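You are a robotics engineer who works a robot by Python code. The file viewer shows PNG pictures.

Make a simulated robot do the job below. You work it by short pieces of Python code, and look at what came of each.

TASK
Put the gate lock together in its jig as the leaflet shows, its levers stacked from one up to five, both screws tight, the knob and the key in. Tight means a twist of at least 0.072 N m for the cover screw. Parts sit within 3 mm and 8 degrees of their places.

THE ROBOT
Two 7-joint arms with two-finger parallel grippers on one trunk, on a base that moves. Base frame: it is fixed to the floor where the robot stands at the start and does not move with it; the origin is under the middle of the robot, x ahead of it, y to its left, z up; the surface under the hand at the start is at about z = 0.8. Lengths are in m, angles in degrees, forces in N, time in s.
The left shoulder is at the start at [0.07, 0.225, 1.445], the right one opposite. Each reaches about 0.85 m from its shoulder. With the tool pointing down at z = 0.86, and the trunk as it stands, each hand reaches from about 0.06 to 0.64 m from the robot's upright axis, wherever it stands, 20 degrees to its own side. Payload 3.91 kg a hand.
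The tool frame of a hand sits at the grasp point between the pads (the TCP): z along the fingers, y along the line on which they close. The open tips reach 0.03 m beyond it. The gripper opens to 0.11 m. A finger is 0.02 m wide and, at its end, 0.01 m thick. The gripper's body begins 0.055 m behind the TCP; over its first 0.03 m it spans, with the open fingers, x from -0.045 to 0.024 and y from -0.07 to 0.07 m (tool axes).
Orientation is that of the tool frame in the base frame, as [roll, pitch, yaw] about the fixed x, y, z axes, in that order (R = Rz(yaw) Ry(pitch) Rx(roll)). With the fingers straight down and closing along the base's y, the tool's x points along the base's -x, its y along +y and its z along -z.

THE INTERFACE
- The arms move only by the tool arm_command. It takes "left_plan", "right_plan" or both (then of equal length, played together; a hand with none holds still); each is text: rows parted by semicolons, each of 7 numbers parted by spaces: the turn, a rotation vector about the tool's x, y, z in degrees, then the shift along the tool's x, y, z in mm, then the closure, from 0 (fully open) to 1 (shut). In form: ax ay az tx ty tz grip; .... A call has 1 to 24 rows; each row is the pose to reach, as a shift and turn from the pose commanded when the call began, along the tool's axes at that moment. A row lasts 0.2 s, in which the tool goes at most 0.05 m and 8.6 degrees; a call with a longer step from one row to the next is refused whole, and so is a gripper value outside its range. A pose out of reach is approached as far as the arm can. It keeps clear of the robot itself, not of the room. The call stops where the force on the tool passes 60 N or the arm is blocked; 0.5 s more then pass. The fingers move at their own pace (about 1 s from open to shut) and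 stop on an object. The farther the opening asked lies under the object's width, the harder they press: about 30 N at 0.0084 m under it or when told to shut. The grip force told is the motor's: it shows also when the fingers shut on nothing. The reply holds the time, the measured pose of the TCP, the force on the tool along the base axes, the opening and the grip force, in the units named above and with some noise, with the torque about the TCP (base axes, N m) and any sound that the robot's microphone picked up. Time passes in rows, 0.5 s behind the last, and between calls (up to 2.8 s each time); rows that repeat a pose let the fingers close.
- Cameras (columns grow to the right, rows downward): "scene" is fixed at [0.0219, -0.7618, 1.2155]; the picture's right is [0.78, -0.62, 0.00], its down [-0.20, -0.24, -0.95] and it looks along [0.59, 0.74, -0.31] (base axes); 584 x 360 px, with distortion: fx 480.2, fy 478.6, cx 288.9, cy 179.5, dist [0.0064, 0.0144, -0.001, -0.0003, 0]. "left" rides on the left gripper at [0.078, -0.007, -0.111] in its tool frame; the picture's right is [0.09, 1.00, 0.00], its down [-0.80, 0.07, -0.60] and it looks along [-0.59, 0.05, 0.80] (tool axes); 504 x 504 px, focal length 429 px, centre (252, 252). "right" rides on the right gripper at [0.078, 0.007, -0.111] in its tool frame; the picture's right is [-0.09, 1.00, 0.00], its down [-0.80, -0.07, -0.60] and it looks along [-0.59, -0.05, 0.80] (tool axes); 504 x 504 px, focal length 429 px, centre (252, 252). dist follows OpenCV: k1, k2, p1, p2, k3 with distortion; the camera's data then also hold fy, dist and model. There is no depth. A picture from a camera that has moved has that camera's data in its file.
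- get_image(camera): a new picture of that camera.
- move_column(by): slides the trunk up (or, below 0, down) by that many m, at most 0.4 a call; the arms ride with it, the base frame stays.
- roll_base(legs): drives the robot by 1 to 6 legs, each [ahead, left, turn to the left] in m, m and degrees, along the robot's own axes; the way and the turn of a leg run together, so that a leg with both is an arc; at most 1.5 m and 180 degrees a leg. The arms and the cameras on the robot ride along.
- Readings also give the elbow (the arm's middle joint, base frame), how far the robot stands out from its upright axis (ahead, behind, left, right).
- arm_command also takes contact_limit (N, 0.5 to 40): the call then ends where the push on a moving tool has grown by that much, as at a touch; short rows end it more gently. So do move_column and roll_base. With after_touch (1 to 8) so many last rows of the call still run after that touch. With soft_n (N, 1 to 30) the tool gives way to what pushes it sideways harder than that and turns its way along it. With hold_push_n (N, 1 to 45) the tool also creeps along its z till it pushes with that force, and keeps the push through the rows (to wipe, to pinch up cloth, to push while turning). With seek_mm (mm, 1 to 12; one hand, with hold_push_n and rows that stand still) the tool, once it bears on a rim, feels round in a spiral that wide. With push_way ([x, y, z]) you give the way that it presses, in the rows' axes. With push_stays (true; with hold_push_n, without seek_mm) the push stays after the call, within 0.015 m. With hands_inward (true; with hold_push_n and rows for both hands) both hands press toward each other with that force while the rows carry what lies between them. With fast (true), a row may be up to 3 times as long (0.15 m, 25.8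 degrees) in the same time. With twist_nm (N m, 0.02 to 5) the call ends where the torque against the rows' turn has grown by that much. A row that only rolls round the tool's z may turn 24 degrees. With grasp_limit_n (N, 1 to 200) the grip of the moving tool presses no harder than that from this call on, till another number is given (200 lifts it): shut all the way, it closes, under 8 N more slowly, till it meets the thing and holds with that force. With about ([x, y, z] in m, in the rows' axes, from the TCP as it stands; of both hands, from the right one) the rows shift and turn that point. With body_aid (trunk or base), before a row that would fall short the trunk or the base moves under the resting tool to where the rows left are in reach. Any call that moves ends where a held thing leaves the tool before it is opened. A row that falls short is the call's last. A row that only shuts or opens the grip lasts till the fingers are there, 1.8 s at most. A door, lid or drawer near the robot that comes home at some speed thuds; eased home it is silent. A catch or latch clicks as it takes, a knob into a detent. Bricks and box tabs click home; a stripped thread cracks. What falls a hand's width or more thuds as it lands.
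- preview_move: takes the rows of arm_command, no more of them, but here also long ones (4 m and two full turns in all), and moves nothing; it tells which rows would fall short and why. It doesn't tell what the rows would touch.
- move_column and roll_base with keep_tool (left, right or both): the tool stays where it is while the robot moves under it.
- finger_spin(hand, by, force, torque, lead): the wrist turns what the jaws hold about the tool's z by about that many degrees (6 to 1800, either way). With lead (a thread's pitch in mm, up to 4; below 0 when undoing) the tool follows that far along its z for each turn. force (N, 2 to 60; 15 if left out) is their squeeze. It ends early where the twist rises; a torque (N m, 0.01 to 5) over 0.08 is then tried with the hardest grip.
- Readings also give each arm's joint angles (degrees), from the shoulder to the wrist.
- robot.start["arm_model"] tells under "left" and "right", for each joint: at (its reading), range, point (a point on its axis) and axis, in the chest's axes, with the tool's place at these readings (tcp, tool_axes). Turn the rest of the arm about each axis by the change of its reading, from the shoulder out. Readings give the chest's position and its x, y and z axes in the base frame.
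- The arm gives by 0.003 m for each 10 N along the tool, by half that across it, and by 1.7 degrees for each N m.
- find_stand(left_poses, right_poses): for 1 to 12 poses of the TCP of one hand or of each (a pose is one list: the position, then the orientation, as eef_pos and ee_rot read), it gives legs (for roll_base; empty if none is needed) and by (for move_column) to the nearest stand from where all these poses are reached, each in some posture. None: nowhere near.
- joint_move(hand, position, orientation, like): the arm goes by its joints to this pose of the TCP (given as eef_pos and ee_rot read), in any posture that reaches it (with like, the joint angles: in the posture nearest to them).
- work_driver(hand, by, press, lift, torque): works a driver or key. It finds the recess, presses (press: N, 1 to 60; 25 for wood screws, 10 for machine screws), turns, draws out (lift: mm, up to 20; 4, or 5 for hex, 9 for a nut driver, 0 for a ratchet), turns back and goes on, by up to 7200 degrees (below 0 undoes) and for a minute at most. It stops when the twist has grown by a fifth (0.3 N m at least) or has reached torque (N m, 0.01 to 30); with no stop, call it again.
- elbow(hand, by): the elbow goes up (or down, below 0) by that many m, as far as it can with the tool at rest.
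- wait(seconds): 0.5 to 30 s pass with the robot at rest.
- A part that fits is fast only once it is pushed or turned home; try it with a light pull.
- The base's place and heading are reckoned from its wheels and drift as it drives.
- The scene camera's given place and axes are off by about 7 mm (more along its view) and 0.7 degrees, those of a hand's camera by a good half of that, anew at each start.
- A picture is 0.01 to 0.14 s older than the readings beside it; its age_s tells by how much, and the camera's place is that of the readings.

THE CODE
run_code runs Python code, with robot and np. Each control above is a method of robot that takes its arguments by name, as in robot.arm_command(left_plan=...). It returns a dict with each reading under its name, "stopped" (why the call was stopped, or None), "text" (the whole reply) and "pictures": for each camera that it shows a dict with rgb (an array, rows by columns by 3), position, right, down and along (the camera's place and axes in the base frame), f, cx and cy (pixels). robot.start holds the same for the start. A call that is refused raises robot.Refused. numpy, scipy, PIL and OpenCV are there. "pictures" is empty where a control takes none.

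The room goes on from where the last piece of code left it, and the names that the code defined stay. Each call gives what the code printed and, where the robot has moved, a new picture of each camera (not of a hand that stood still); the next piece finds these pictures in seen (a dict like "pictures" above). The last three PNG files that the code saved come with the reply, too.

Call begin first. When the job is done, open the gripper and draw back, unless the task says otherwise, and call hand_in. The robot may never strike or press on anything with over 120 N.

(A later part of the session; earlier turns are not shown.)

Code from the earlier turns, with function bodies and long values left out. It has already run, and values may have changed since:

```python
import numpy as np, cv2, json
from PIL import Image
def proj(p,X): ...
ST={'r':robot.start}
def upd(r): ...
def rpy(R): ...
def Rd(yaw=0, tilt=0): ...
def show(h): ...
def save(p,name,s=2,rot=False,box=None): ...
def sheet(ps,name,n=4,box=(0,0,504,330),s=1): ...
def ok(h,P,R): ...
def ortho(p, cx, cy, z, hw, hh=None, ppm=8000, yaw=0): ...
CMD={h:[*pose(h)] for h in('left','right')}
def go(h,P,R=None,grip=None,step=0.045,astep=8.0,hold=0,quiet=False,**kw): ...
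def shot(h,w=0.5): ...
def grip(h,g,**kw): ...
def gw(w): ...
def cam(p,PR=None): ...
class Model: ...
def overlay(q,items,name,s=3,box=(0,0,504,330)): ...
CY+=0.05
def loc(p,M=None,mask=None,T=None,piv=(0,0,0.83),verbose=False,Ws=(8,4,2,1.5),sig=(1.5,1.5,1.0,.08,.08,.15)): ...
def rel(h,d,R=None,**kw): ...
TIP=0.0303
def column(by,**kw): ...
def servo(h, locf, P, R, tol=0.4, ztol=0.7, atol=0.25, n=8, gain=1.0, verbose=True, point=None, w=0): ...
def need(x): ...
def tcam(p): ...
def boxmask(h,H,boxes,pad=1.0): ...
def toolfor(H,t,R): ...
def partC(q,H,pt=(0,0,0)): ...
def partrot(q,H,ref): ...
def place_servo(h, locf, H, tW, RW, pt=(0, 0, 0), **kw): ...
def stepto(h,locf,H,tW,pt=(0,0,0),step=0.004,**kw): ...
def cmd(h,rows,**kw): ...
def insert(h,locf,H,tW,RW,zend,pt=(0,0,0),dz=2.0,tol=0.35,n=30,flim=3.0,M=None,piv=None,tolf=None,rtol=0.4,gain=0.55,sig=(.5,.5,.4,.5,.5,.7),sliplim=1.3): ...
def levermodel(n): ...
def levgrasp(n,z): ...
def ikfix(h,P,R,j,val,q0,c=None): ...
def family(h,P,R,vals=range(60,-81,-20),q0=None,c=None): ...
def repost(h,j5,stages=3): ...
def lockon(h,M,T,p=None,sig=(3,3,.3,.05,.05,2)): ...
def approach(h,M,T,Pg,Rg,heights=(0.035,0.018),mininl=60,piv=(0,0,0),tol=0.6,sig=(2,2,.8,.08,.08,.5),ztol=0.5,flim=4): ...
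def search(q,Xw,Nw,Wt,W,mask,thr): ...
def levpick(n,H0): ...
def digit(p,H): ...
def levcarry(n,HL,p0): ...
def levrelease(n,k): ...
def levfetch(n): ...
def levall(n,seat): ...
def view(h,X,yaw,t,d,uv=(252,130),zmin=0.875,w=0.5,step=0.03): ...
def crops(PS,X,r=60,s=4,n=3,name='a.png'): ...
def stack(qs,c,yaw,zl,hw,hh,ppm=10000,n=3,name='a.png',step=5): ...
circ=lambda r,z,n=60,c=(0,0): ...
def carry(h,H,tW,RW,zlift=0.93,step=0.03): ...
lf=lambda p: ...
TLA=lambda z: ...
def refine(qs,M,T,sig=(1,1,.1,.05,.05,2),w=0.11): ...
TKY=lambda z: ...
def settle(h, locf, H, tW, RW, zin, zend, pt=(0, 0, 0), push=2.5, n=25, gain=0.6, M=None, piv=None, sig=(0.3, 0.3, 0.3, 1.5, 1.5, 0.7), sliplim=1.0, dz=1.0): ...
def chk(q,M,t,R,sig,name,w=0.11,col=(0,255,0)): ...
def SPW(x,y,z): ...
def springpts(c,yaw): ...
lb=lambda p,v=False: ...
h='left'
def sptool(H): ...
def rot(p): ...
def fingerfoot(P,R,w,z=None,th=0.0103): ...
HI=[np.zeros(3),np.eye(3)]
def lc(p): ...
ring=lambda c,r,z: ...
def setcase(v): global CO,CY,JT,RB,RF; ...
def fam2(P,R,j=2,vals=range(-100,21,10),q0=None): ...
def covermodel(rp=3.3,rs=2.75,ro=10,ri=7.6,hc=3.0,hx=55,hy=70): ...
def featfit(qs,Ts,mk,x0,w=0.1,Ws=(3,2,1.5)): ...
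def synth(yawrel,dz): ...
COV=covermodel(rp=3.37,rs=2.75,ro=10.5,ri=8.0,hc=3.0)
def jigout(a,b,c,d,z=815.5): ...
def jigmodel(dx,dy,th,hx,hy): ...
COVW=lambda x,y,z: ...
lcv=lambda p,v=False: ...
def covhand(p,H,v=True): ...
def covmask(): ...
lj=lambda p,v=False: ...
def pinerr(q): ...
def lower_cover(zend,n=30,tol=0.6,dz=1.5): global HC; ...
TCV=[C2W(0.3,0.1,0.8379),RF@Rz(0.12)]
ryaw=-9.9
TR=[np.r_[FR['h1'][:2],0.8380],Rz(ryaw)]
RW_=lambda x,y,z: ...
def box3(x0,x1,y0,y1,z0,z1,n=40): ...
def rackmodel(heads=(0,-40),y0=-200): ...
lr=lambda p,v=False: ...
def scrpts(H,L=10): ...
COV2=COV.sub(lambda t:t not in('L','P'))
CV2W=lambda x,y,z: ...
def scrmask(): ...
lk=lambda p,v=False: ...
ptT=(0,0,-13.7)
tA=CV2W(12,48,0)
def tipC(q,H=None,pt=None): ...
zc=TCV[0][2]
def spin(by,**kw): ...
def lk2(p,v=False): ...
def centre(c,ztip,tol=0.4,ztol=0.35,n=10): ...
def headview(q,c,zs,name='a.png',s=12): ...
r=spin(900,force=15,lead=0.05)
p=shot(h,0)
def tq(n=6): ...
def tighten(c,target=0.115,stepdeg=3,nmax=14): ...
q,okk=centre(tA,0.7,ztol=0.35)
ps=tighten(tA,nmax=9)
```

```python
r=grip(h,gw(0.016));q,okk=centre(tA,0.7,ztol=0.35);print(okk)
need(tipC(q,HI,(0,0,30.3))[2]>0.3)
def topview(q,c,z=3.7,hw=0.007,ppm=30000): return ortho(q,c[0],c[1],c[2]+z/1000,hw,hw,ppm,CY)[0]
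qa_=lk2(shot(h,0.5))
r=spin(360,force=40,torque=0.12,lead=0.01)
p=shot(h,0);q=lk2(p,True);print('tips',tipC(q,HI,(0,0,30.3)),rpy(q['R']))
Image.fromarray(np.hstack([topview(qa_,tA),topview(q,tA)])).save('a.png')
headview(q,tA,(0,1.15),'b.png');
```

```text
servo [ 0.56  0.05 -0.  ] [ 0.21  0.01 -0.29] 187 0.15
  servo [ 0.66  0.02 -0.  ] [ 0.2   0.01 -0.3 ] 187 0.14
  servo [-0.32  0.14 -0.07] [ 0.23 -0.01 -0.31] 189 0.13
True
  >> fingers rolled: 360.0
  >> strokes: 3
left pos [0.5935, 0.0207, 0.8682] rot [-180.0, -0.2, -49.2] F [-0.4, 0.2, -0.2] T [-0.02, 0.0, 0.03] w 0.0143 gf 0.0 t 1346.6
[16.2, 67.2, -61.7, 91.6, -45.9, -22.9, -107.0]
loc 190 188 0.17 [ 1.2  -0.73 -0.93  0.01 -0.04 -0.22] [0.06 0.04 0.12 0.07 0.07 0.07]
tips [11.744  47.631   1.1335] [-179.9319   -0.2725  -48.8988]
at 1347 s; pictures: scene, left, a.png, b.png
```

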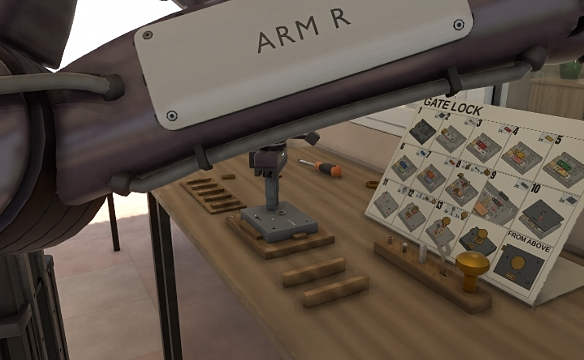

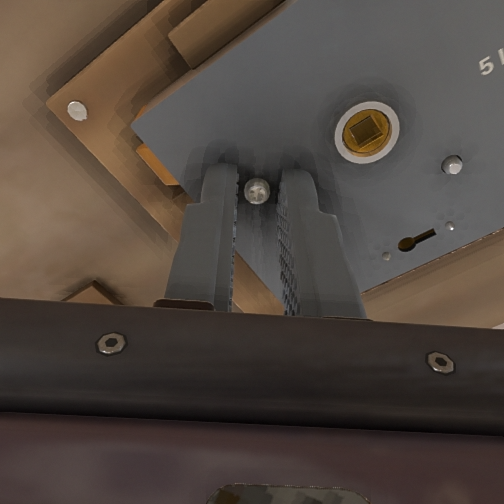

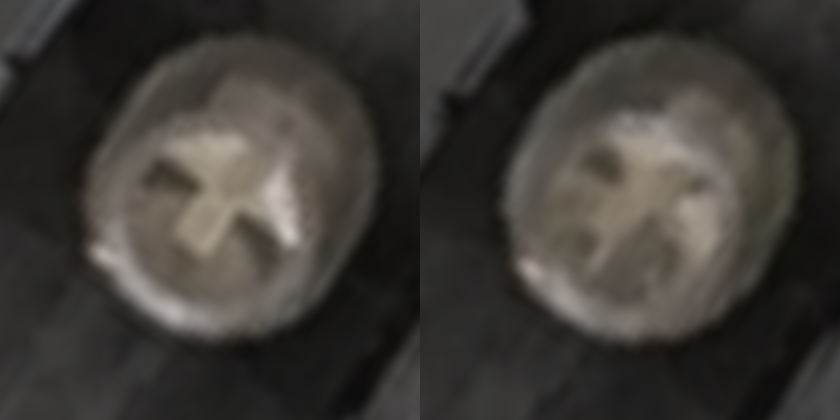

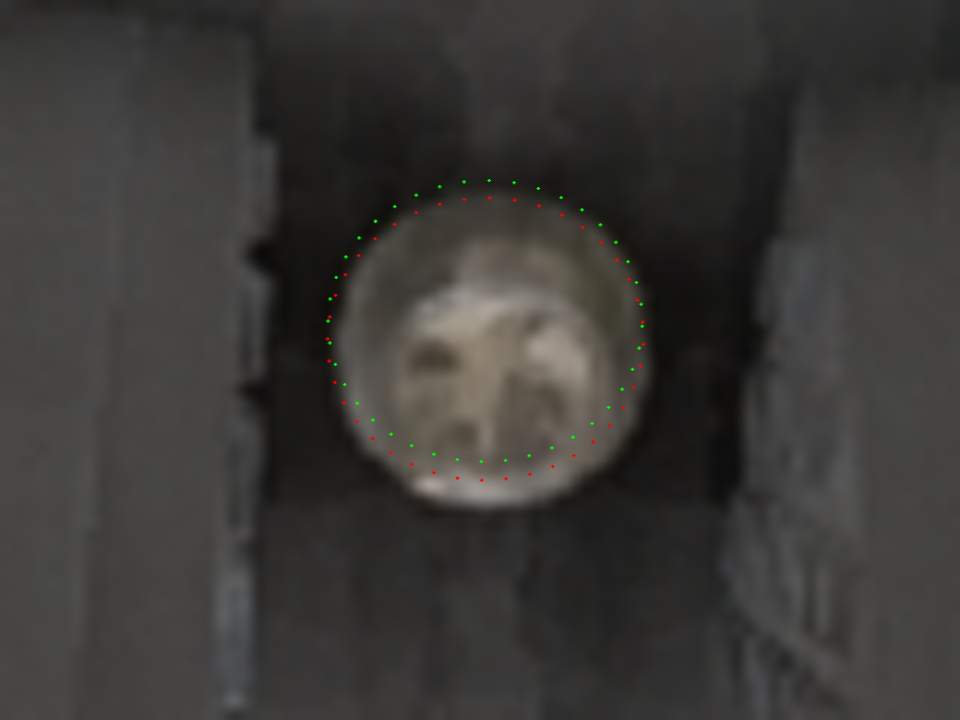

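```python
def turn(deg,per,g,**kw):
    n=int(np.ceil(abs(deg)/per));rows=[[0,0,deg*(i+1)/n,0,0,0,g] for i in range(n)]
    y0=ST['all'][h+'_ee_rot'][2];r=cmd(h,rows,**kw);y1=r[h+'_ee_rot'][2]
    print('  turned',round((y0-y1+180)%360-180,1),'stop',r['stopped'],'T',r[h+'_torque'],'F',r[h+'_wrist_force'],'w',r[h+'_grip_width']);return r
g0=gw(0.016);grip(h,g0)
print('control');turn(-60,12,g0,twist_nm=0.04);turn(60,12,g0,twist_nm=0.04)
for tw in(0.05,0.07,0.09):
    yaw=rpy(CMD[h][1])[2];d=(-5-yaw+180)%360-180
    if abs(d)>3: turn(-d,20,g0)
    q,okk=centre(tA,0.6,ztol=0.35,n=6)
    need(tipC(q,HI,(0,0,30.3))[2]>0.15)
    grip(h,1.0);print('try',tw);turn(72,12,1.0,twist_nm=tw);grip(h,g0)
q=lk2(shot(h,0.5));save(topview(q,tA),'a.png',s=1)
```

```text
control
  turned -60.3 stop None T [0.0, 0.01, 0.04] F [0.6, 0.4, 0.9] w 0.0164
  turned 60.0 stop None T [0.02, 0.02, 0.03] F [0.2, 0.0, -0.1] w 0.0164
  turned -44.1 stop None T [-0.01, 0.01, -0.01] F [0.4, -1.0, -0.1] w 0.0164
  servo [ 0.48 -0.01 -0.57] [ 0.04 -0.01 -0.26] 139 0.12
  servo [-0.46  0.24  0.37] [ 0.   -0.02 -0.25] 133 0.12
  servo [ 0.07 -0.22  0.12] [-0.01 -0.   -0.24] 136 0.13
try 0.05
  >> stopped in row 2 (left hand): the torque grew by the amount asked; the commanded pose is now the measured one
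  turned 4.2 stop stopped in row 2 (left hand): the torque grew by the amount asked; the commanded pose is now the measured one T [-0.05, 0.06, 0.02] F [0.9, -0.5, -0.1] w 0.0075
  turned -4.0 stop None T [0.0, 0.0, -0.01] F [0.5, -1.1, -1.2] w 0.0156
  servo [0.44 0.15 0.19] [ 0.04 -0.41 -0.1 ] 144 0.11
  servo [ 0.3  -0.07  0.2 ] [-0.05  0.2  -0.12] 140 0.1
try 0.07
  >> stopped in row 2 (left hand): the torque grew by the amount asked; the commanded pose is now the measured one
  turned 6.6 stop stopped in row 2 (left hand): the torque grew by the amount asked; the commanded pose is now the measured one T [0.03, 0.01, 0.03] F [-1.2, -1.5, 0.6] w 0.0072
  turned -6.4 stop None T [0.01, -0.03, 0.01] F [-0.3, -0.1, 0.9] w 0.0163
  servo [-0.36  0.16 -1.04] [ 0.02 -0.09 -0.05] 139 0.13
  servo [-0.7  -0.34 -0.02] [ 0.   -0.18 -0.  ] 135 0.11
  servo [-0.56 -0.17 -0.04] [ 0.01 -0.18  0.01] 135 0.11
  servo [-0.11  0.26 -0.19] [-0.04 -0.14  0.01] 138 0.11
try 0.09
  turned 72.0 stop None T [0.02, -0.03, 0.04] F [1.9, 1.3, 1.7] w 0.0073
at 1366 s; pictures: scene, left, a.png
```

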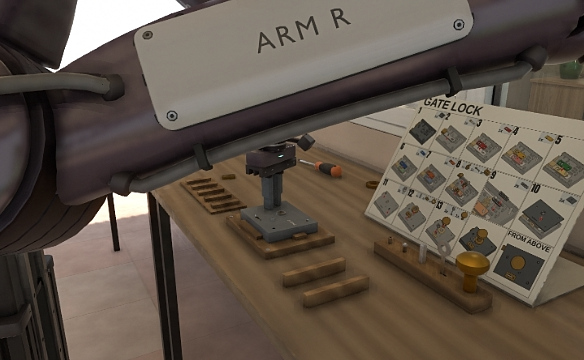

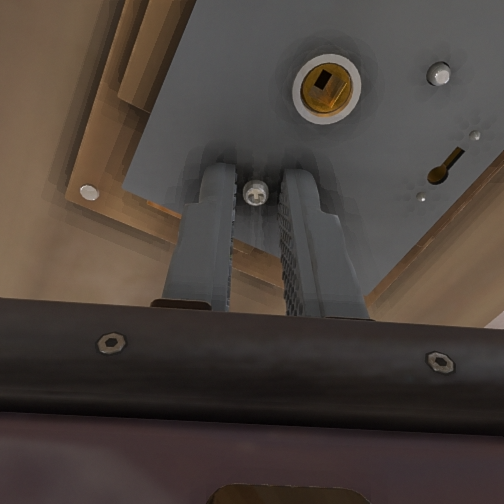

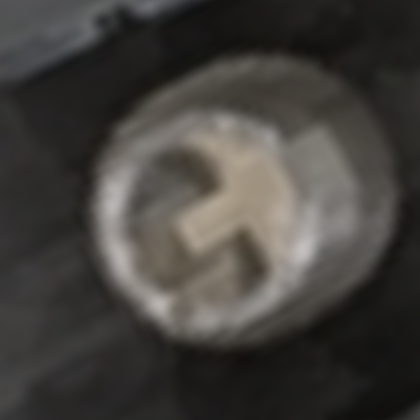

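```python
r=rel(h,(0,0,10),step=0.003);r=rel(h,(0,0,60),step=0.015)
for yaw in(-175,-100,-40):
    R=Rd(yaw,0);P=CMD[h][0].copy();need(ok(h,P,R));r=go(h,P,R,quiet=True,astep=8);need(not r['stopped']);print(ST['all']['left_joint angles'])
Rg=Rd(ryaw-20);Pg=RW_(0.1,-40.1,-5.0)+[0,0,TIP]
P=Pg+[0,0,0.07];need(ok(h,P,Rg));r=go(h,P,Rg,step=0.02,hold=1);print(ST['all']['left_joint angles'],ST['all']['left_elbow'])
```

```text
[15.8, 75.6, -55.5, 103.8, -54.4, -22.2, -44.8]
[9.9, 74.7, -48.2, 103.9, -56.0, -23.3, 29.1]
[4.7, 73.4, -41.6, 103.6, -57.5, -24.2, 88.0]
left pos [0.672, -0.2728, 0.932] rot [-179.9, 0.0, 150.1] F [-0.9, 0.3, -0.3] T [-0.02, -0.01, 0.02] w 0.0157 gf 0.0 t 1379.4
[42.9, 21.5, -55.0, 61.6, -76.3, -42.8, 105.3] [0.5366, -0.0154, 1.2394]
at 1379 s; pictures: scene, left
```

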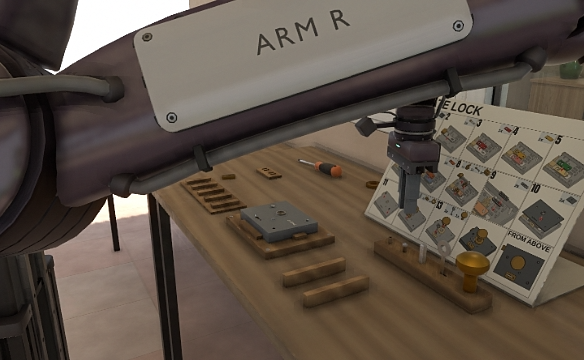

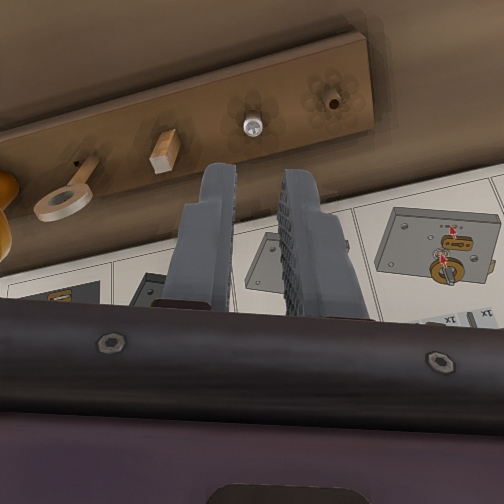

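```python
RACK=rackmodel(heads=(-40.1,),y0=-110)
TR2=[RW_(0.1,-40.1,0),TR[1]]
need(ok(h,Pg,Rg))
q,H0=approach(h,RACK,TR,Pg,Rg,heights=(0.03,0.012),mininl=50,tol=0.45,ztol=0.7,flim=3)
e=q['R'].T@(TR2[0]-q['P'])*1000;print(e,q['st']['sd']);show(h)
need(np.hypot(*e[:2])<0.9 and 24.3<e[2]<26.3)
r=grip(h,1.0,grasp_limit_n=15);show(h)
pg=shot(h,0.5);q=lr(pg,True);HW=[q['R'].T@(TR2[0]-q['P'])*[1,0,1],np.diag([-1,1,-1.])];print(HW[0]*1000)
ps=[pg]
for dz in(3,5,8):
    r=rel(h,(0,0,dz),step=0.001,hold=3,contact_limit=6);print(ST['all'].get(h+'_mean force'));need(not r['stopped']);ps.append(shot(h,0))
r=rel(h,(0,0,25),step=0.005,hold=2);ps.append(shot(h,0.5));show(h)
Image.fromarray(np.hstack([overlay(tcam(pp),[(scrpts(HW),(0,255,0))] if i in(0,4) else [],None,s=8,box=(235,150,284,220)) for i,pp in enumerate(ps)])).save('a.png')
```

```text
approach [ -0.54  -1.43 -10.8 ]
  servo [ 0.92 -0.68 -2.52] [-0.38  0.16 -0.01] 137 0.15
  servo [ 0.09 -0.52  0.42] [ 0.33  0.21 -0.  ] 139 0.15
  servo [-0.44  1.09 -0.73] [ 0.05 -0.17  0.01] 135 0.14
  servo [ 0.08 -0.79  0.36] [ 0.05 -0.26  0.02] 134 0.13
  servo [0.66 0.12 0.39] [ 0.01 -0.23 -0.  ] 135 0.15
  servo [-0.74  0.01  0.47] [ 0.06 -0.3   0.02] 132 0.13
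  servo [-0.55  0.23  0.48] [ 0.06 -0.29  0.04] 134 0.15
[ 0.4943  0.0052 24.8243] [0.1081 0.0662 0.2056 0.0776 0.0756 0.0651]
left pos [0.6738, -0.2734, 0.8622] rot [-179.8, -0.2, 150.0] F [0.5, 0.2, 0.0] T [-0.01, 0.03, 0.02] w 0.0157 gf 0.0 t 1388.0
left pos [0.6725, -0.2744, 0.8623] rot [-179.9, 0.1, 150.1] F [0.0, 0.7, 1.1] T [0.01, -0.01, -0.01] w 0.008 gf 21.3 t 1389.0
loc 112 111 0.12 [ 0.06 -0.29 -0.21  0.   -0.01 -0.04] [0.14 0.1  0.28 0.08 0.08 0.07]
[ 0.3268  0.     24.5579]
[1.21, 1.3, 0.07]
[0.18, 0.86, -0.16]
[0.13, -0.04, -0.16]
left pos [0.6746, -0.2767, 0.9035] rot [180.0, 0.0, 150.1] F [-0.5, 0.3, -0.2] T [0.01, -0.03, -0.02] w 0.008 gf 21.4 t 1397.9
at 1398 s; pictures: scene, left, a.png
```

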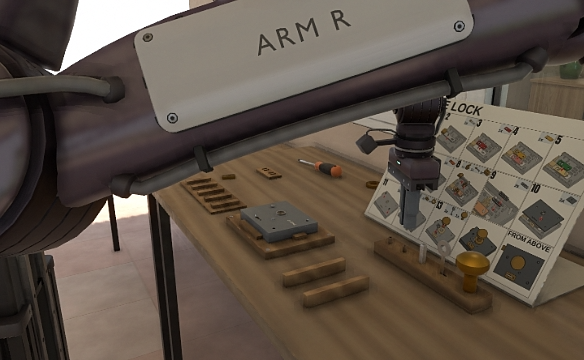

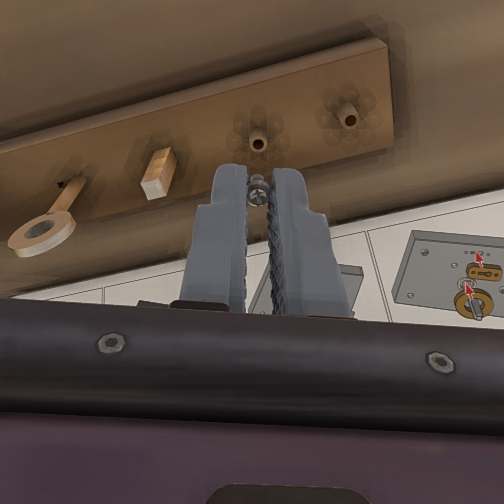

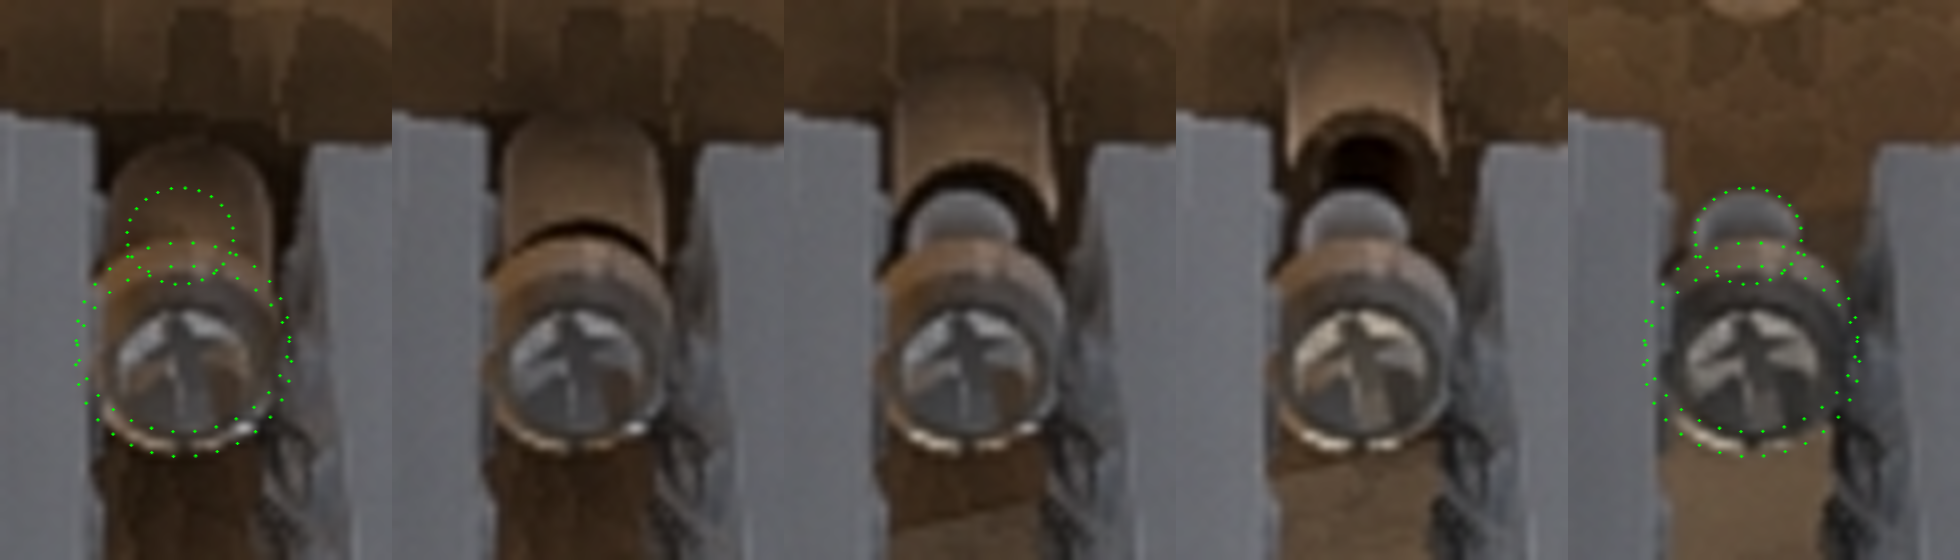

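```python
HW=[np.array([0.5,0.0,24.7])/1000,np.diag([-1,1,-1.])]
COV2=COV.sub(lambda t:t not in('L','P','A'))
Rs=Rd(CY+5);RWw=Rs@HW[1];tB=CV2W(-36,-54,0)
carry(h,HW,tB+[0,0,0.0137+0.02],RWw,zlift=0.93,step=0.02)
q=lk(shot(h,0.5),True)
r=stepto(h,lk,HW,tB+[0,0,0.008],pt=ptT,step=0.004,contact_limit=2)
q,okk=place_servo(h,lk,HW,tB+[0,0,0.0045],RWw,pt=ptT,tol=0.45,ztol=1.2,atol=0.35,gain=0.65,n=7)
print(tipC(q),q['st']['inl'],q['st']['sd'])
a=overlay(q,[(TCV[0]+COV2.X@TCV[1].T,(0,255,0))],None,s=2)
b=overlay(q,[(tB+circ(2.75,0,30),(0,255,0)),(q['P']+scrpts(HW)@q['R'].T,(255,0,0))],None,s=10,box=(230,150,290,216))
Image.fromarray(np.hstack([a,b])).save('a.png')
```

```text
[5.6, 57.3, -47.4, 103.8, -57.6, -40.9, 126.5]
loc 151 122 0.29 [ 0.26 -1.22 -0.15 -0.01 -0.01 -0.51] [0.1  0.08 0.17 0.07 0.08 0.09]
  servo [ 0.04  0.78 -3.41] [-0.16  0.   -0.44] 94 0.33
  servo [-0.02  0.56 -1.52] [-0.15 -0.04 -0.46] 90 0.34
  servo [-0.08  0.52 -0.67] [ 0.34 -0.04  0.37] 89 0.28
  servo [-0.4  -0.43 -0.92] [-0.16  0.22 -0.12] 97 0.28
  servo [ 0.19 -0.6  -0.14] [-0.12  0.21 -0.14] 85 0.29
  servo [ 0.03 -0.42 -0.14] [-0.11  0.21 -0.15] 81 0.27
[-36.1008 -53.5887   4.6359] 81 [0.1227 0.1091 0.1995 0.0759 0.0774 0.0861]
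at 1408 s; pictures: scene, left, a.png
```

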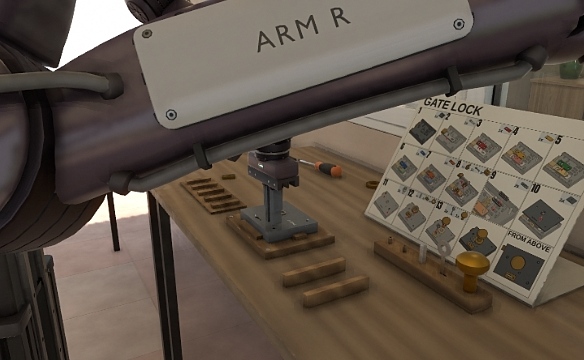

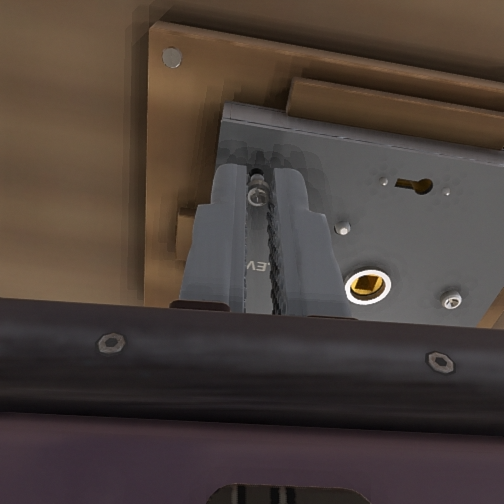

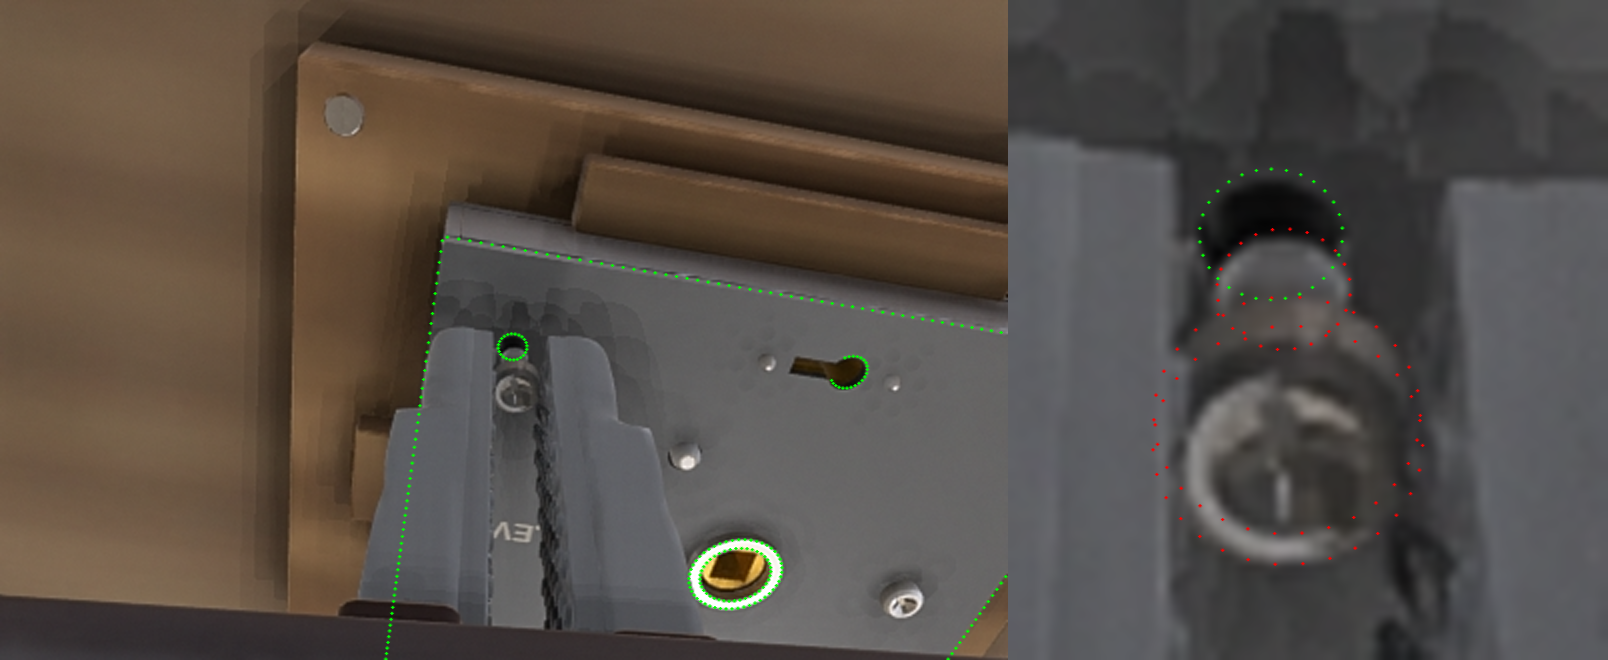

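```python
def visible(M,T,p):
    c=T[1].T@(np.array(cam(p)['position'])-T[0]);k=~((M.tag=='edge')&(((c-M.X)*(-M.N)).sum(1)>-0.002))
    m=Model();m.X=M.X[k];m.N=M.N[k];m.W=M.W[k];m.tag=M.tag[k];return m
lk=lambda p,v=False: loc(p,visible(COV2,TCV,p),T=TCV,piv=(0,0,0),mask=scrmask(),sig=(2,2,.8,.08,.08,.3),verbose=v,Ws=(6,3,2,1.5))
def lk2(p,v=False): return loc(p,visible(COV2,TCV,p),T=TCV,piv=(0,0,0),mask=boxmask(h,[np.array([0,0,0.03]),np.eye(3)],[(-7,7,-7,7,-8,0)]),sig=(2,2,.8,.08,.08,.3),verbose=v,Ws=(6,3,2,1.5))
q=lk(shot(h,0),True);print(tipC(q))
q,why=insert(h,lk,HW,tB,RWw,zc+0.0012,pt=ptT,dz=1.2,tol=0.5,flim=2.0,rtol=0.45);print(why,tipC(q))
q,why=settle(h,lk,HW,tB,RWw,zc-0.0045,zc-0.0072,pt=ptT,push=1.8,n=22,gain=0.6,dz=0.8);print(why,tipC(q));show(h)
b=overlay(q,[(tB+circ(2.75,0,30),(0,255,0)),(q['P']+scrpts(HW)@q['R'].T,(255,0,0))],'a.png',s=12,box=(220,150,300,216))
```

```text
loc 78 75 0.2 [ 1.19 -0.51 -0.6   0.    0.01 -0.25] [0.21 0.21 0.33 0.08 0.08 0.13]
[-36.9491 -53.7097   5.1586]
  z 0.8431 e [ 0.96 -0.29] rv [-0.1   0.23  0.16] F [-0.1  0.2 -0.5] slip [0. 0. 0.]
  z 0.8433 e [ 0.02 -0.06] rv [-0.07  0.26  0.15] F [0.1 0.4 0.3] slip [0. 0. 0.]
  z 0.8419 e [-0.2  -0.61] rv [-0.08  0.18  0.16] F [ 0.2  0.2 -0.3] slip [0. 0. 0.]
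  z 0.8421 e [-0.57  1.06] rv [-0.14  0.27  0.14] F [-0.3  0.4  0. ] slip [0. 0. 0.]
  z 0.8415 e [ 1.33 -0.59] rv [-0.06  0.25  0.21] F [-0.1 -0.1 -0.1] slip [0. 0. 0.]
  z 0.8418 e [0.91 0.58] rv [-0.11  0.27  0.24] F [-0.   0.   0.2] slip [0. 0. 0.]
  z 0.8414 e [-0.    0.27] rv [-0.06  0.22  0.16] F [ 0.2 -0.1 -0. ] slip [0. 0. 0.]
  z 0.8406 e [0.1  0.16] rv [-0.14  0.22  0.21] F [ 0.  -0.3  0.1] slip [0. 0. 0.]
  z 0.8397 e [ 0.1  -0.25] rv [-0.04  0.26  0.25] F [ 0.2 -0.  -0. ] slip [0. 0. 0.]
  z 0.8388 e [ 0.04 -0.47] rv [-0.11  0.25  0.21] F [-0.1  0.2 -0.2] slip [0. 0. 0.]
end [-36.0344 -53.5334   0.8514]
  z 0.8387 e [ 0.03 -0.47] F [-0.1  0.2 -0.2] slip [0. 0. 0.]
  z 0.8380 e [-0.46  0.72] F [-0.3 -0.2 -0.1] slip [0. 0. 0.]
  z 0.8377 e [-0.36 -0.67] F [0.1 0.2 0.1] slip [0. 0. 0.]
  z 0.8363 e [-0.4  -0.27] F [ 0.   0.2 -0.1] slip [0. 0. 0.]
  z 0.8356 e [ 1.07 -0.02] F [ 0.1 -0.4 -0.4] slip [0. 0. 0.]
  z 0.8348 e [0.06 0.24] F [ 0.2  0.3 -0.2] slip [0. 0. 0.]
  z 0.8348 e [0.06 0.13] F [0.  0.2 0.1] slip [0. 0. 0.]
  z 0.8336 e [0.42 0.52] F [ 0.2  0.  -0.1] slip [0. 0. 0.]
  z 0.8325 e [ 0.08 -0.22] F [-2.1  0.2 -0.2] slip [0. 0. 0.]
  z 0.8313 e [ 0.33 -0.2 ] F [-2.6  0.8 -1.1] slip [0. 0. 0.]
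  z 0.8314 e [ 0.34 -0.15] F [-2.9  0.1  2.2] slip [0. 0. 0.]
seated [-36.3414 -53.8466  -6.5361]
left pos [0.5303, -0.0712, 0.8692] rot [179.9, 0.1, 174.3] F [-2.5, 0.8, 1.9] T [0.01, 0.08, 0.01] w 0.008 gf 21.1 t 1427.8
at 1428 s; pictures: scene, left, a.png
```

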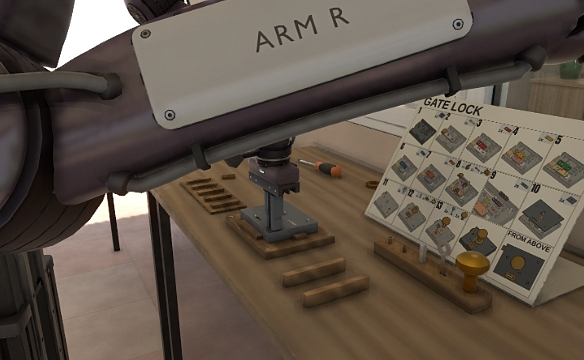

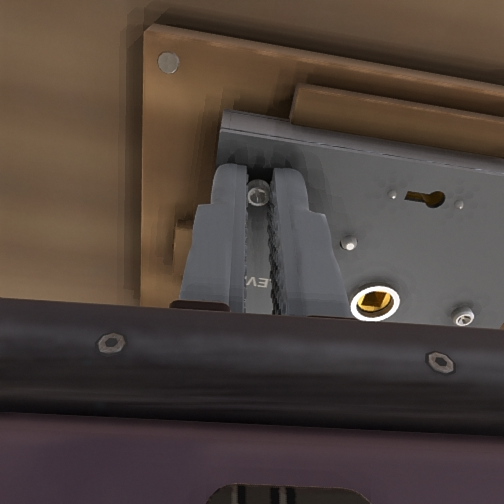

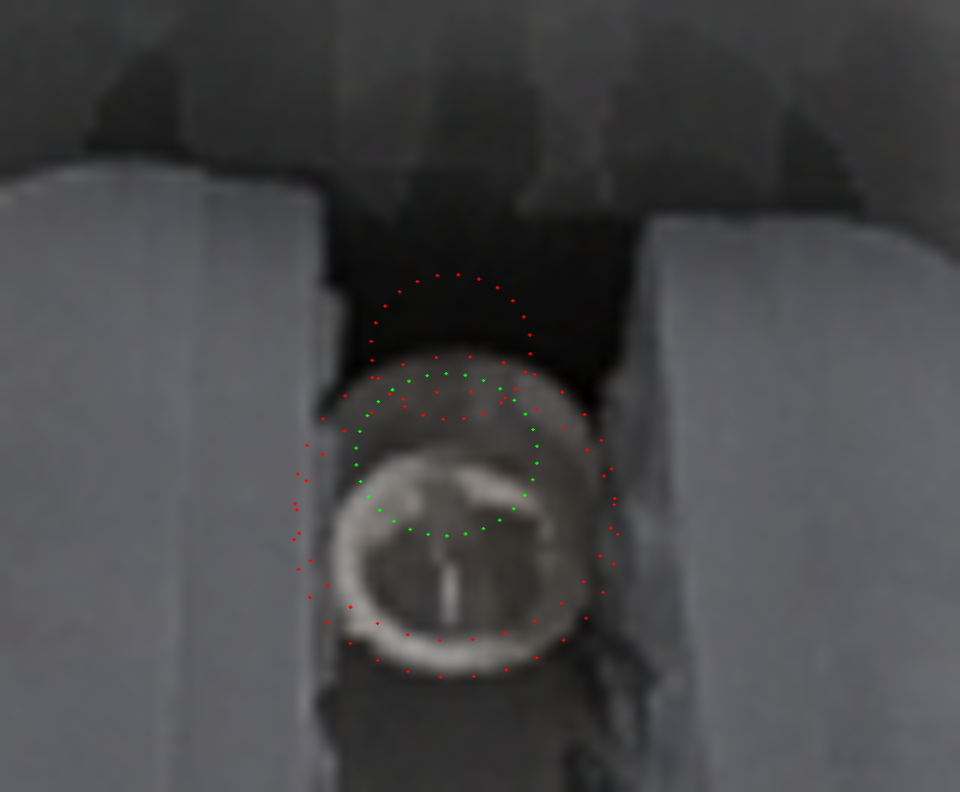

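```python
r=rel(h,(-0.8,0.1,0),step=0.0004,hold=4);print(ST['all'][h+'_mean force'])
r=spin(360,force=15,lead=0.8)
p=shot(h,0);q=lk2(p,True);print('tips',tipC(q,HI,(0,0,30.3)),rpy(q['R']))
headview(q,tB,(2.7,3.5));
```

```text
[-1.27, -0.19, 1.88]
  >> fingers rolled: 360.0
  >> strokes: 3
left pos [0.5293, -0.0696, 0.8689] rot [-179.8, -0.2, -5.4] F [0.3, -0.3, -0.4] T [-0.02, 0.01, 0.02] w 0.015 gf 0.0 t 1446.7
[25.9, 59.4, -76.6, 100.0, -47.0, -34.6, -48.2]
loc 137 137 0.14 [ 1.06 -0.04 -0.76  0.01 -0.02 -0.15] [0.07 0.04 0.12 0.07 0.07 0.09]
tips [-35.791  -53.6445   0.7877] [-179.7494   -0.0481   -5.1159]
at 1447 s; pictures: scene, left, a.png
```

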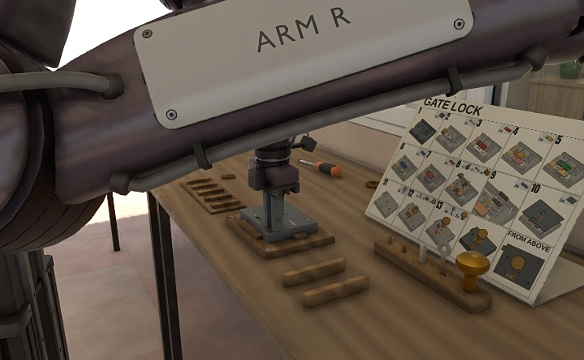

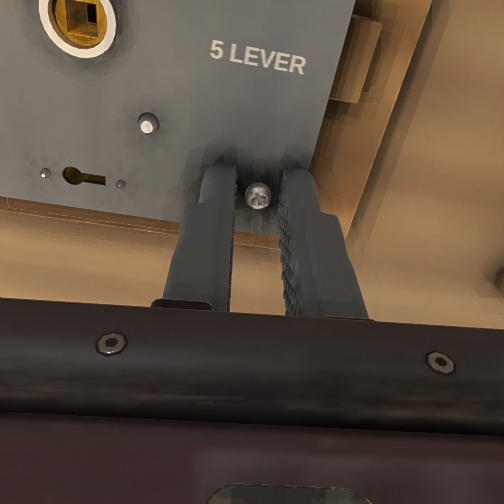

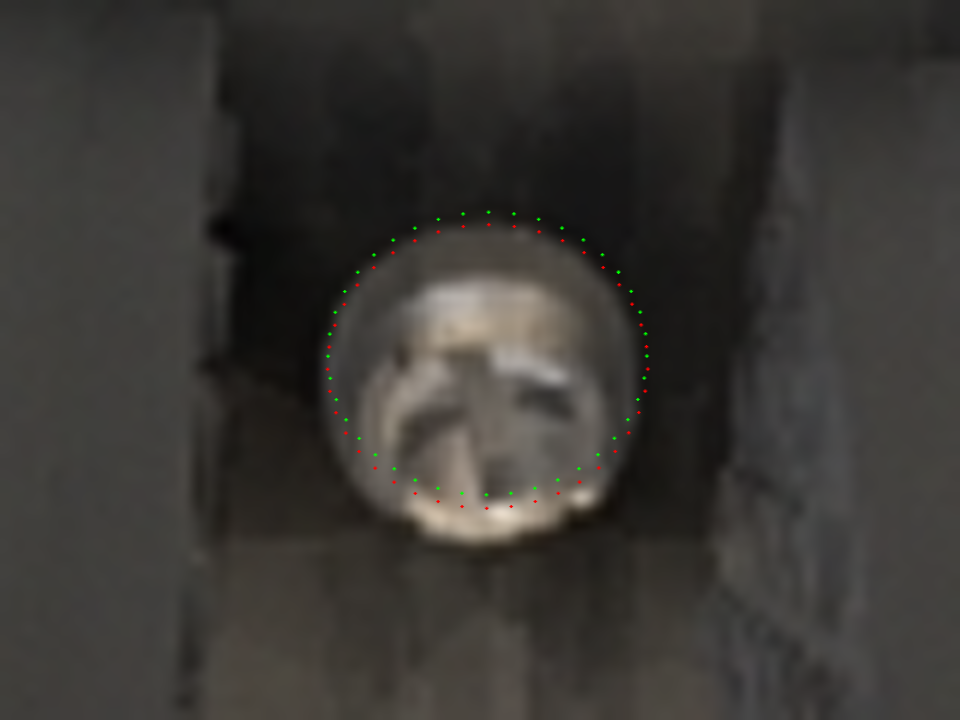

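```python
tB=CV2W(-36.25,-53.9,0)
q,okk=centre(tB,1.0,ztol=0.4,n=6);print(okk)
need(tipC(q,HI,(0,0,30.3))[2]>0.5)
r=spin(720,force=15,lead=0.1)
p=shot(h,0);q=lk2(p,True);print('tips',tipC(q,HI,(0,0,30.3)),rpy(q['R']))
headview(q,tB,(0,1.15,2.75));
```

```text
servo [-0.49 -0.17  0.21] [-0.25  0.07 -0.28] 137 0.11
  servo [ 0.67 -0.02  0.85] [-0.23  0.16 -0.26] 130 0.15
  servo [ 0.81 -0.14  0.86] [-0.24  0.14 -0.28] 131 0.13
  servo [ 0.59  1.01 -0.33] [-0.25  0.11 -0.29] 131 0.15
  servo [-0.59 -0.61  0.34] [-0.25  0.13 -0.27] 136 0.14
  servo [-0.72  0.71 -0.8 ] [-0.24  0.13 -0.28] 138 0.15
  servo [-0.04 -0.24  0.09] [-0.23  0.11 -0.25] 135 0.15
True
  >> fingers rolled: 720.0
  >> strokes: 9
left pos [0.528, -0.0701, 0.8695] rot [-179.4, -0.5, -5.7] F [0.2, -0.2, 0.5] T [0.0, -0.01, 0.01] w 0.015 gf 0.0 t 1508.3
[18.8, 58.4, -67.7, 99.9, -48.7, -37.3, -51.6]
loc 138 138 0.15 [ 0.99  0.12  0.63  0.   -0.01 -0.22] [0.07 0.04 0.12 0.07 0.07 0.09]
tips [-35.5479 -53.7219   0.8187] [-179.3971   -0.4364   -5.4727]
at 1508 s; pictures: scene, a.png
```

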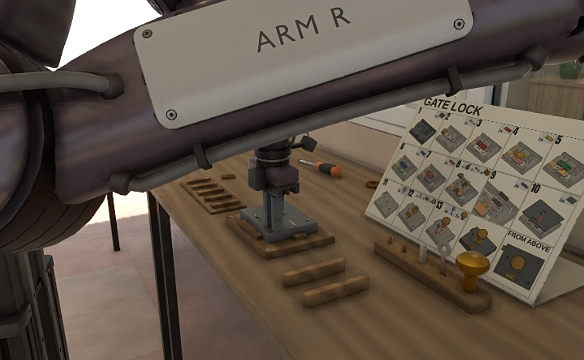

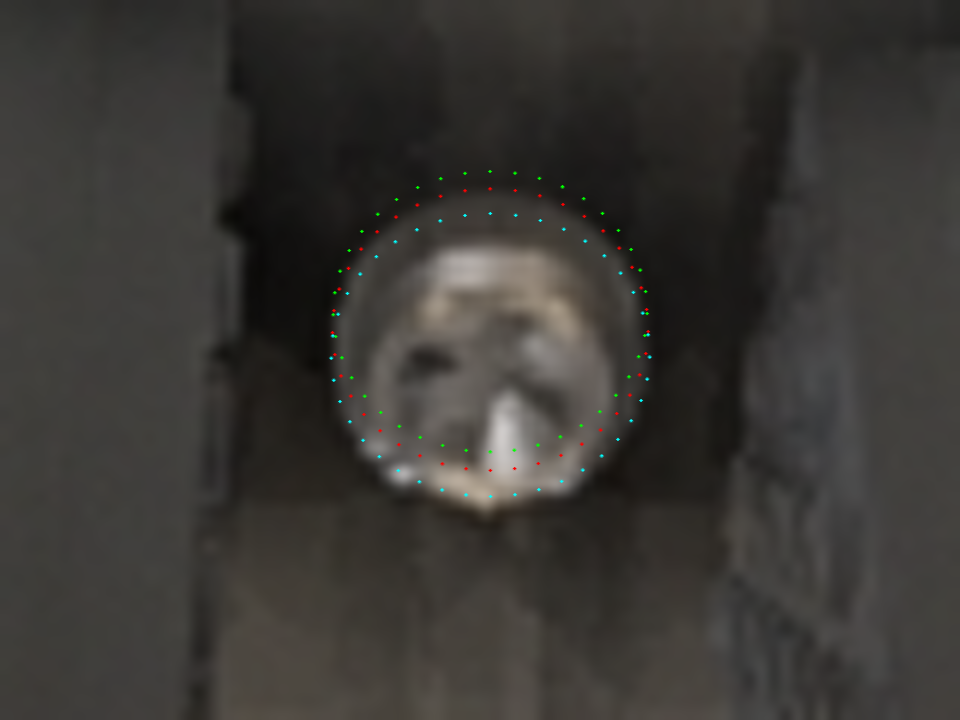

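```python
r=spin(800,force=20,lead=0.05)
p=shot(h,0);q=lk2(p,True);print('tips',tipC(q,HI,(0,0,30.3)),rpy(q['R']))
headview(q,tB,(0,1.15));
```

```text
>> fingers rolled: 800.0
  >> strokes: 6
left pos [0.5274, -0.0702, 0.8699] rot [-179.5, 0.4, -86.2] F [0.1, 0.2, -0.1] T [-0.01, -0.02, -0.01] w 0.0157 gf 0.2 t 1554.3
[27.5, 59.4, -78.8, 100.3, -46.6, -34.9, -128.1]
loc 103 100 0.08 [ 0.74 -0.78 -0.21  0.   -0.   -0.02] [0.05 0.28 0.26 0.08 0.08 0.2 ]
tips [-36.4965 -53.7188   1.1359] [-179.4331    0.419   -86.1264]
at 1554 s; pictures: scene, left, a.png
```

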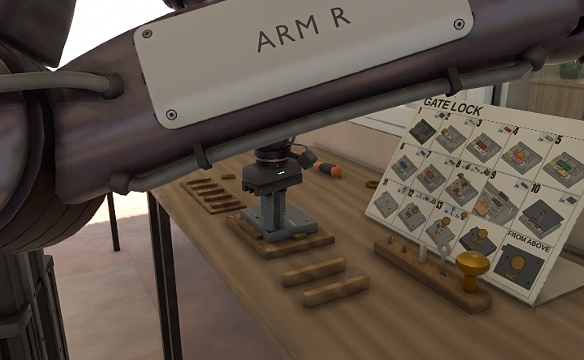

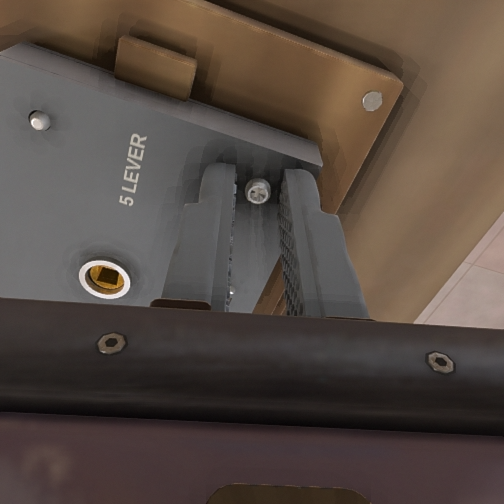

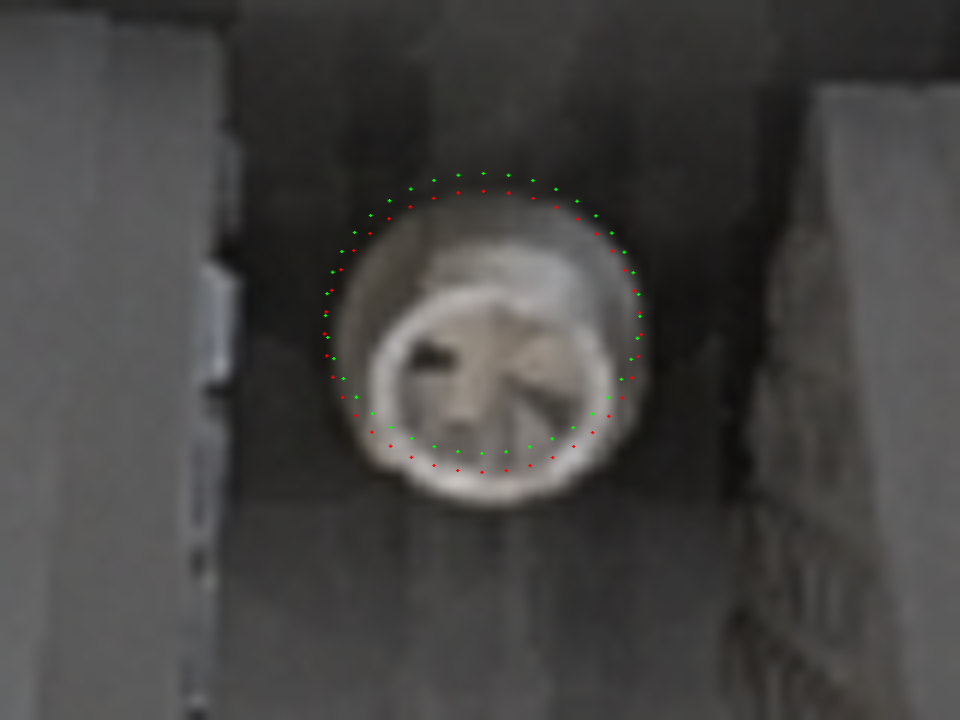

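```python
r=rel(h,(0,0,10),step=0.003);r=rel(h,(0,0,45),step=0.015);grip(h,gw(0.11))
WV=[]
for yaw,t,d in((CY-270,5,0.215),(CY-180,5,0.215),(CY-90,5,0.215),(CY,5,0.215)):
    p=view(h,CV2W(-10,-3,0),yaw,t,d,uv=(252,125),zmin=0.88,step=0.02)
    if p is None: break
    print(p['q']);WV.append(p)
WQ=[loc(p,visible(COV2,TCV,p),T=TCV,piv=(0,0,0),sig=(2,2,.8,.08,.08,.3),verbose=True,Ws=(6,3,2,1.5)) for p in WV]
rows=[]
for c in(tA,tB):
    row=[]
    for q in WQ:
        u,v=np.round(proj(q,c+[0,0,0.002])).astype(int);u=np.clip(u,20,483);v=np.clip(v,20,483)
        row.append(overlay(q,[(c+circ(4.75,0,30),(0,255,0)),(c+circ(3.4,3.7,24),(255,0,0))],None,s=12,box=(u-20,v-20,u+20,v+20)))
    rows.append(np.hstack(row))
Image.fromarray(np.vstack(rows)).save('a.png')
```

```text
[33.4, 68.0, -76.1, 106.5, -58.8, -31.9, -137.0]
[25.3, 67.8, -64.2, 102.8, -61.9, -24.3, -52.3]
[11.5, 72.9, -54.1, 107.0, -50.1, -23.0, 30.8]
[3.2, 70.8, -46.3, 110.4, -49.6, -34.6, 120.3]
loc 289 286 0.09 [ 1.56 -0.05  0.19 -0.01 -0.   -0.29] [0.04 0.09 0.12 0.06 0.07 0.06]
loc 280 276 0.11 [ 1.23 -0.17 -0.07  0.02 -0.02 -0.3 ] [0.07 0.04 0.11 0.06 0.07 0.06]
loc 292 282 0.12 [ 1.37 -0.36 -0.07  0.02 -0.02 -0.28] [0.04 0.08 0.12 0.06 0.07 0.06]
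loc 301 293 0.1 [ 1.15 -0.58 -0.33 -0.    0.   -0.28] [0.08 0.04 0.1  0.07 0.06 0.06]
at 1571 s; pictures: scene, left, a.png
```

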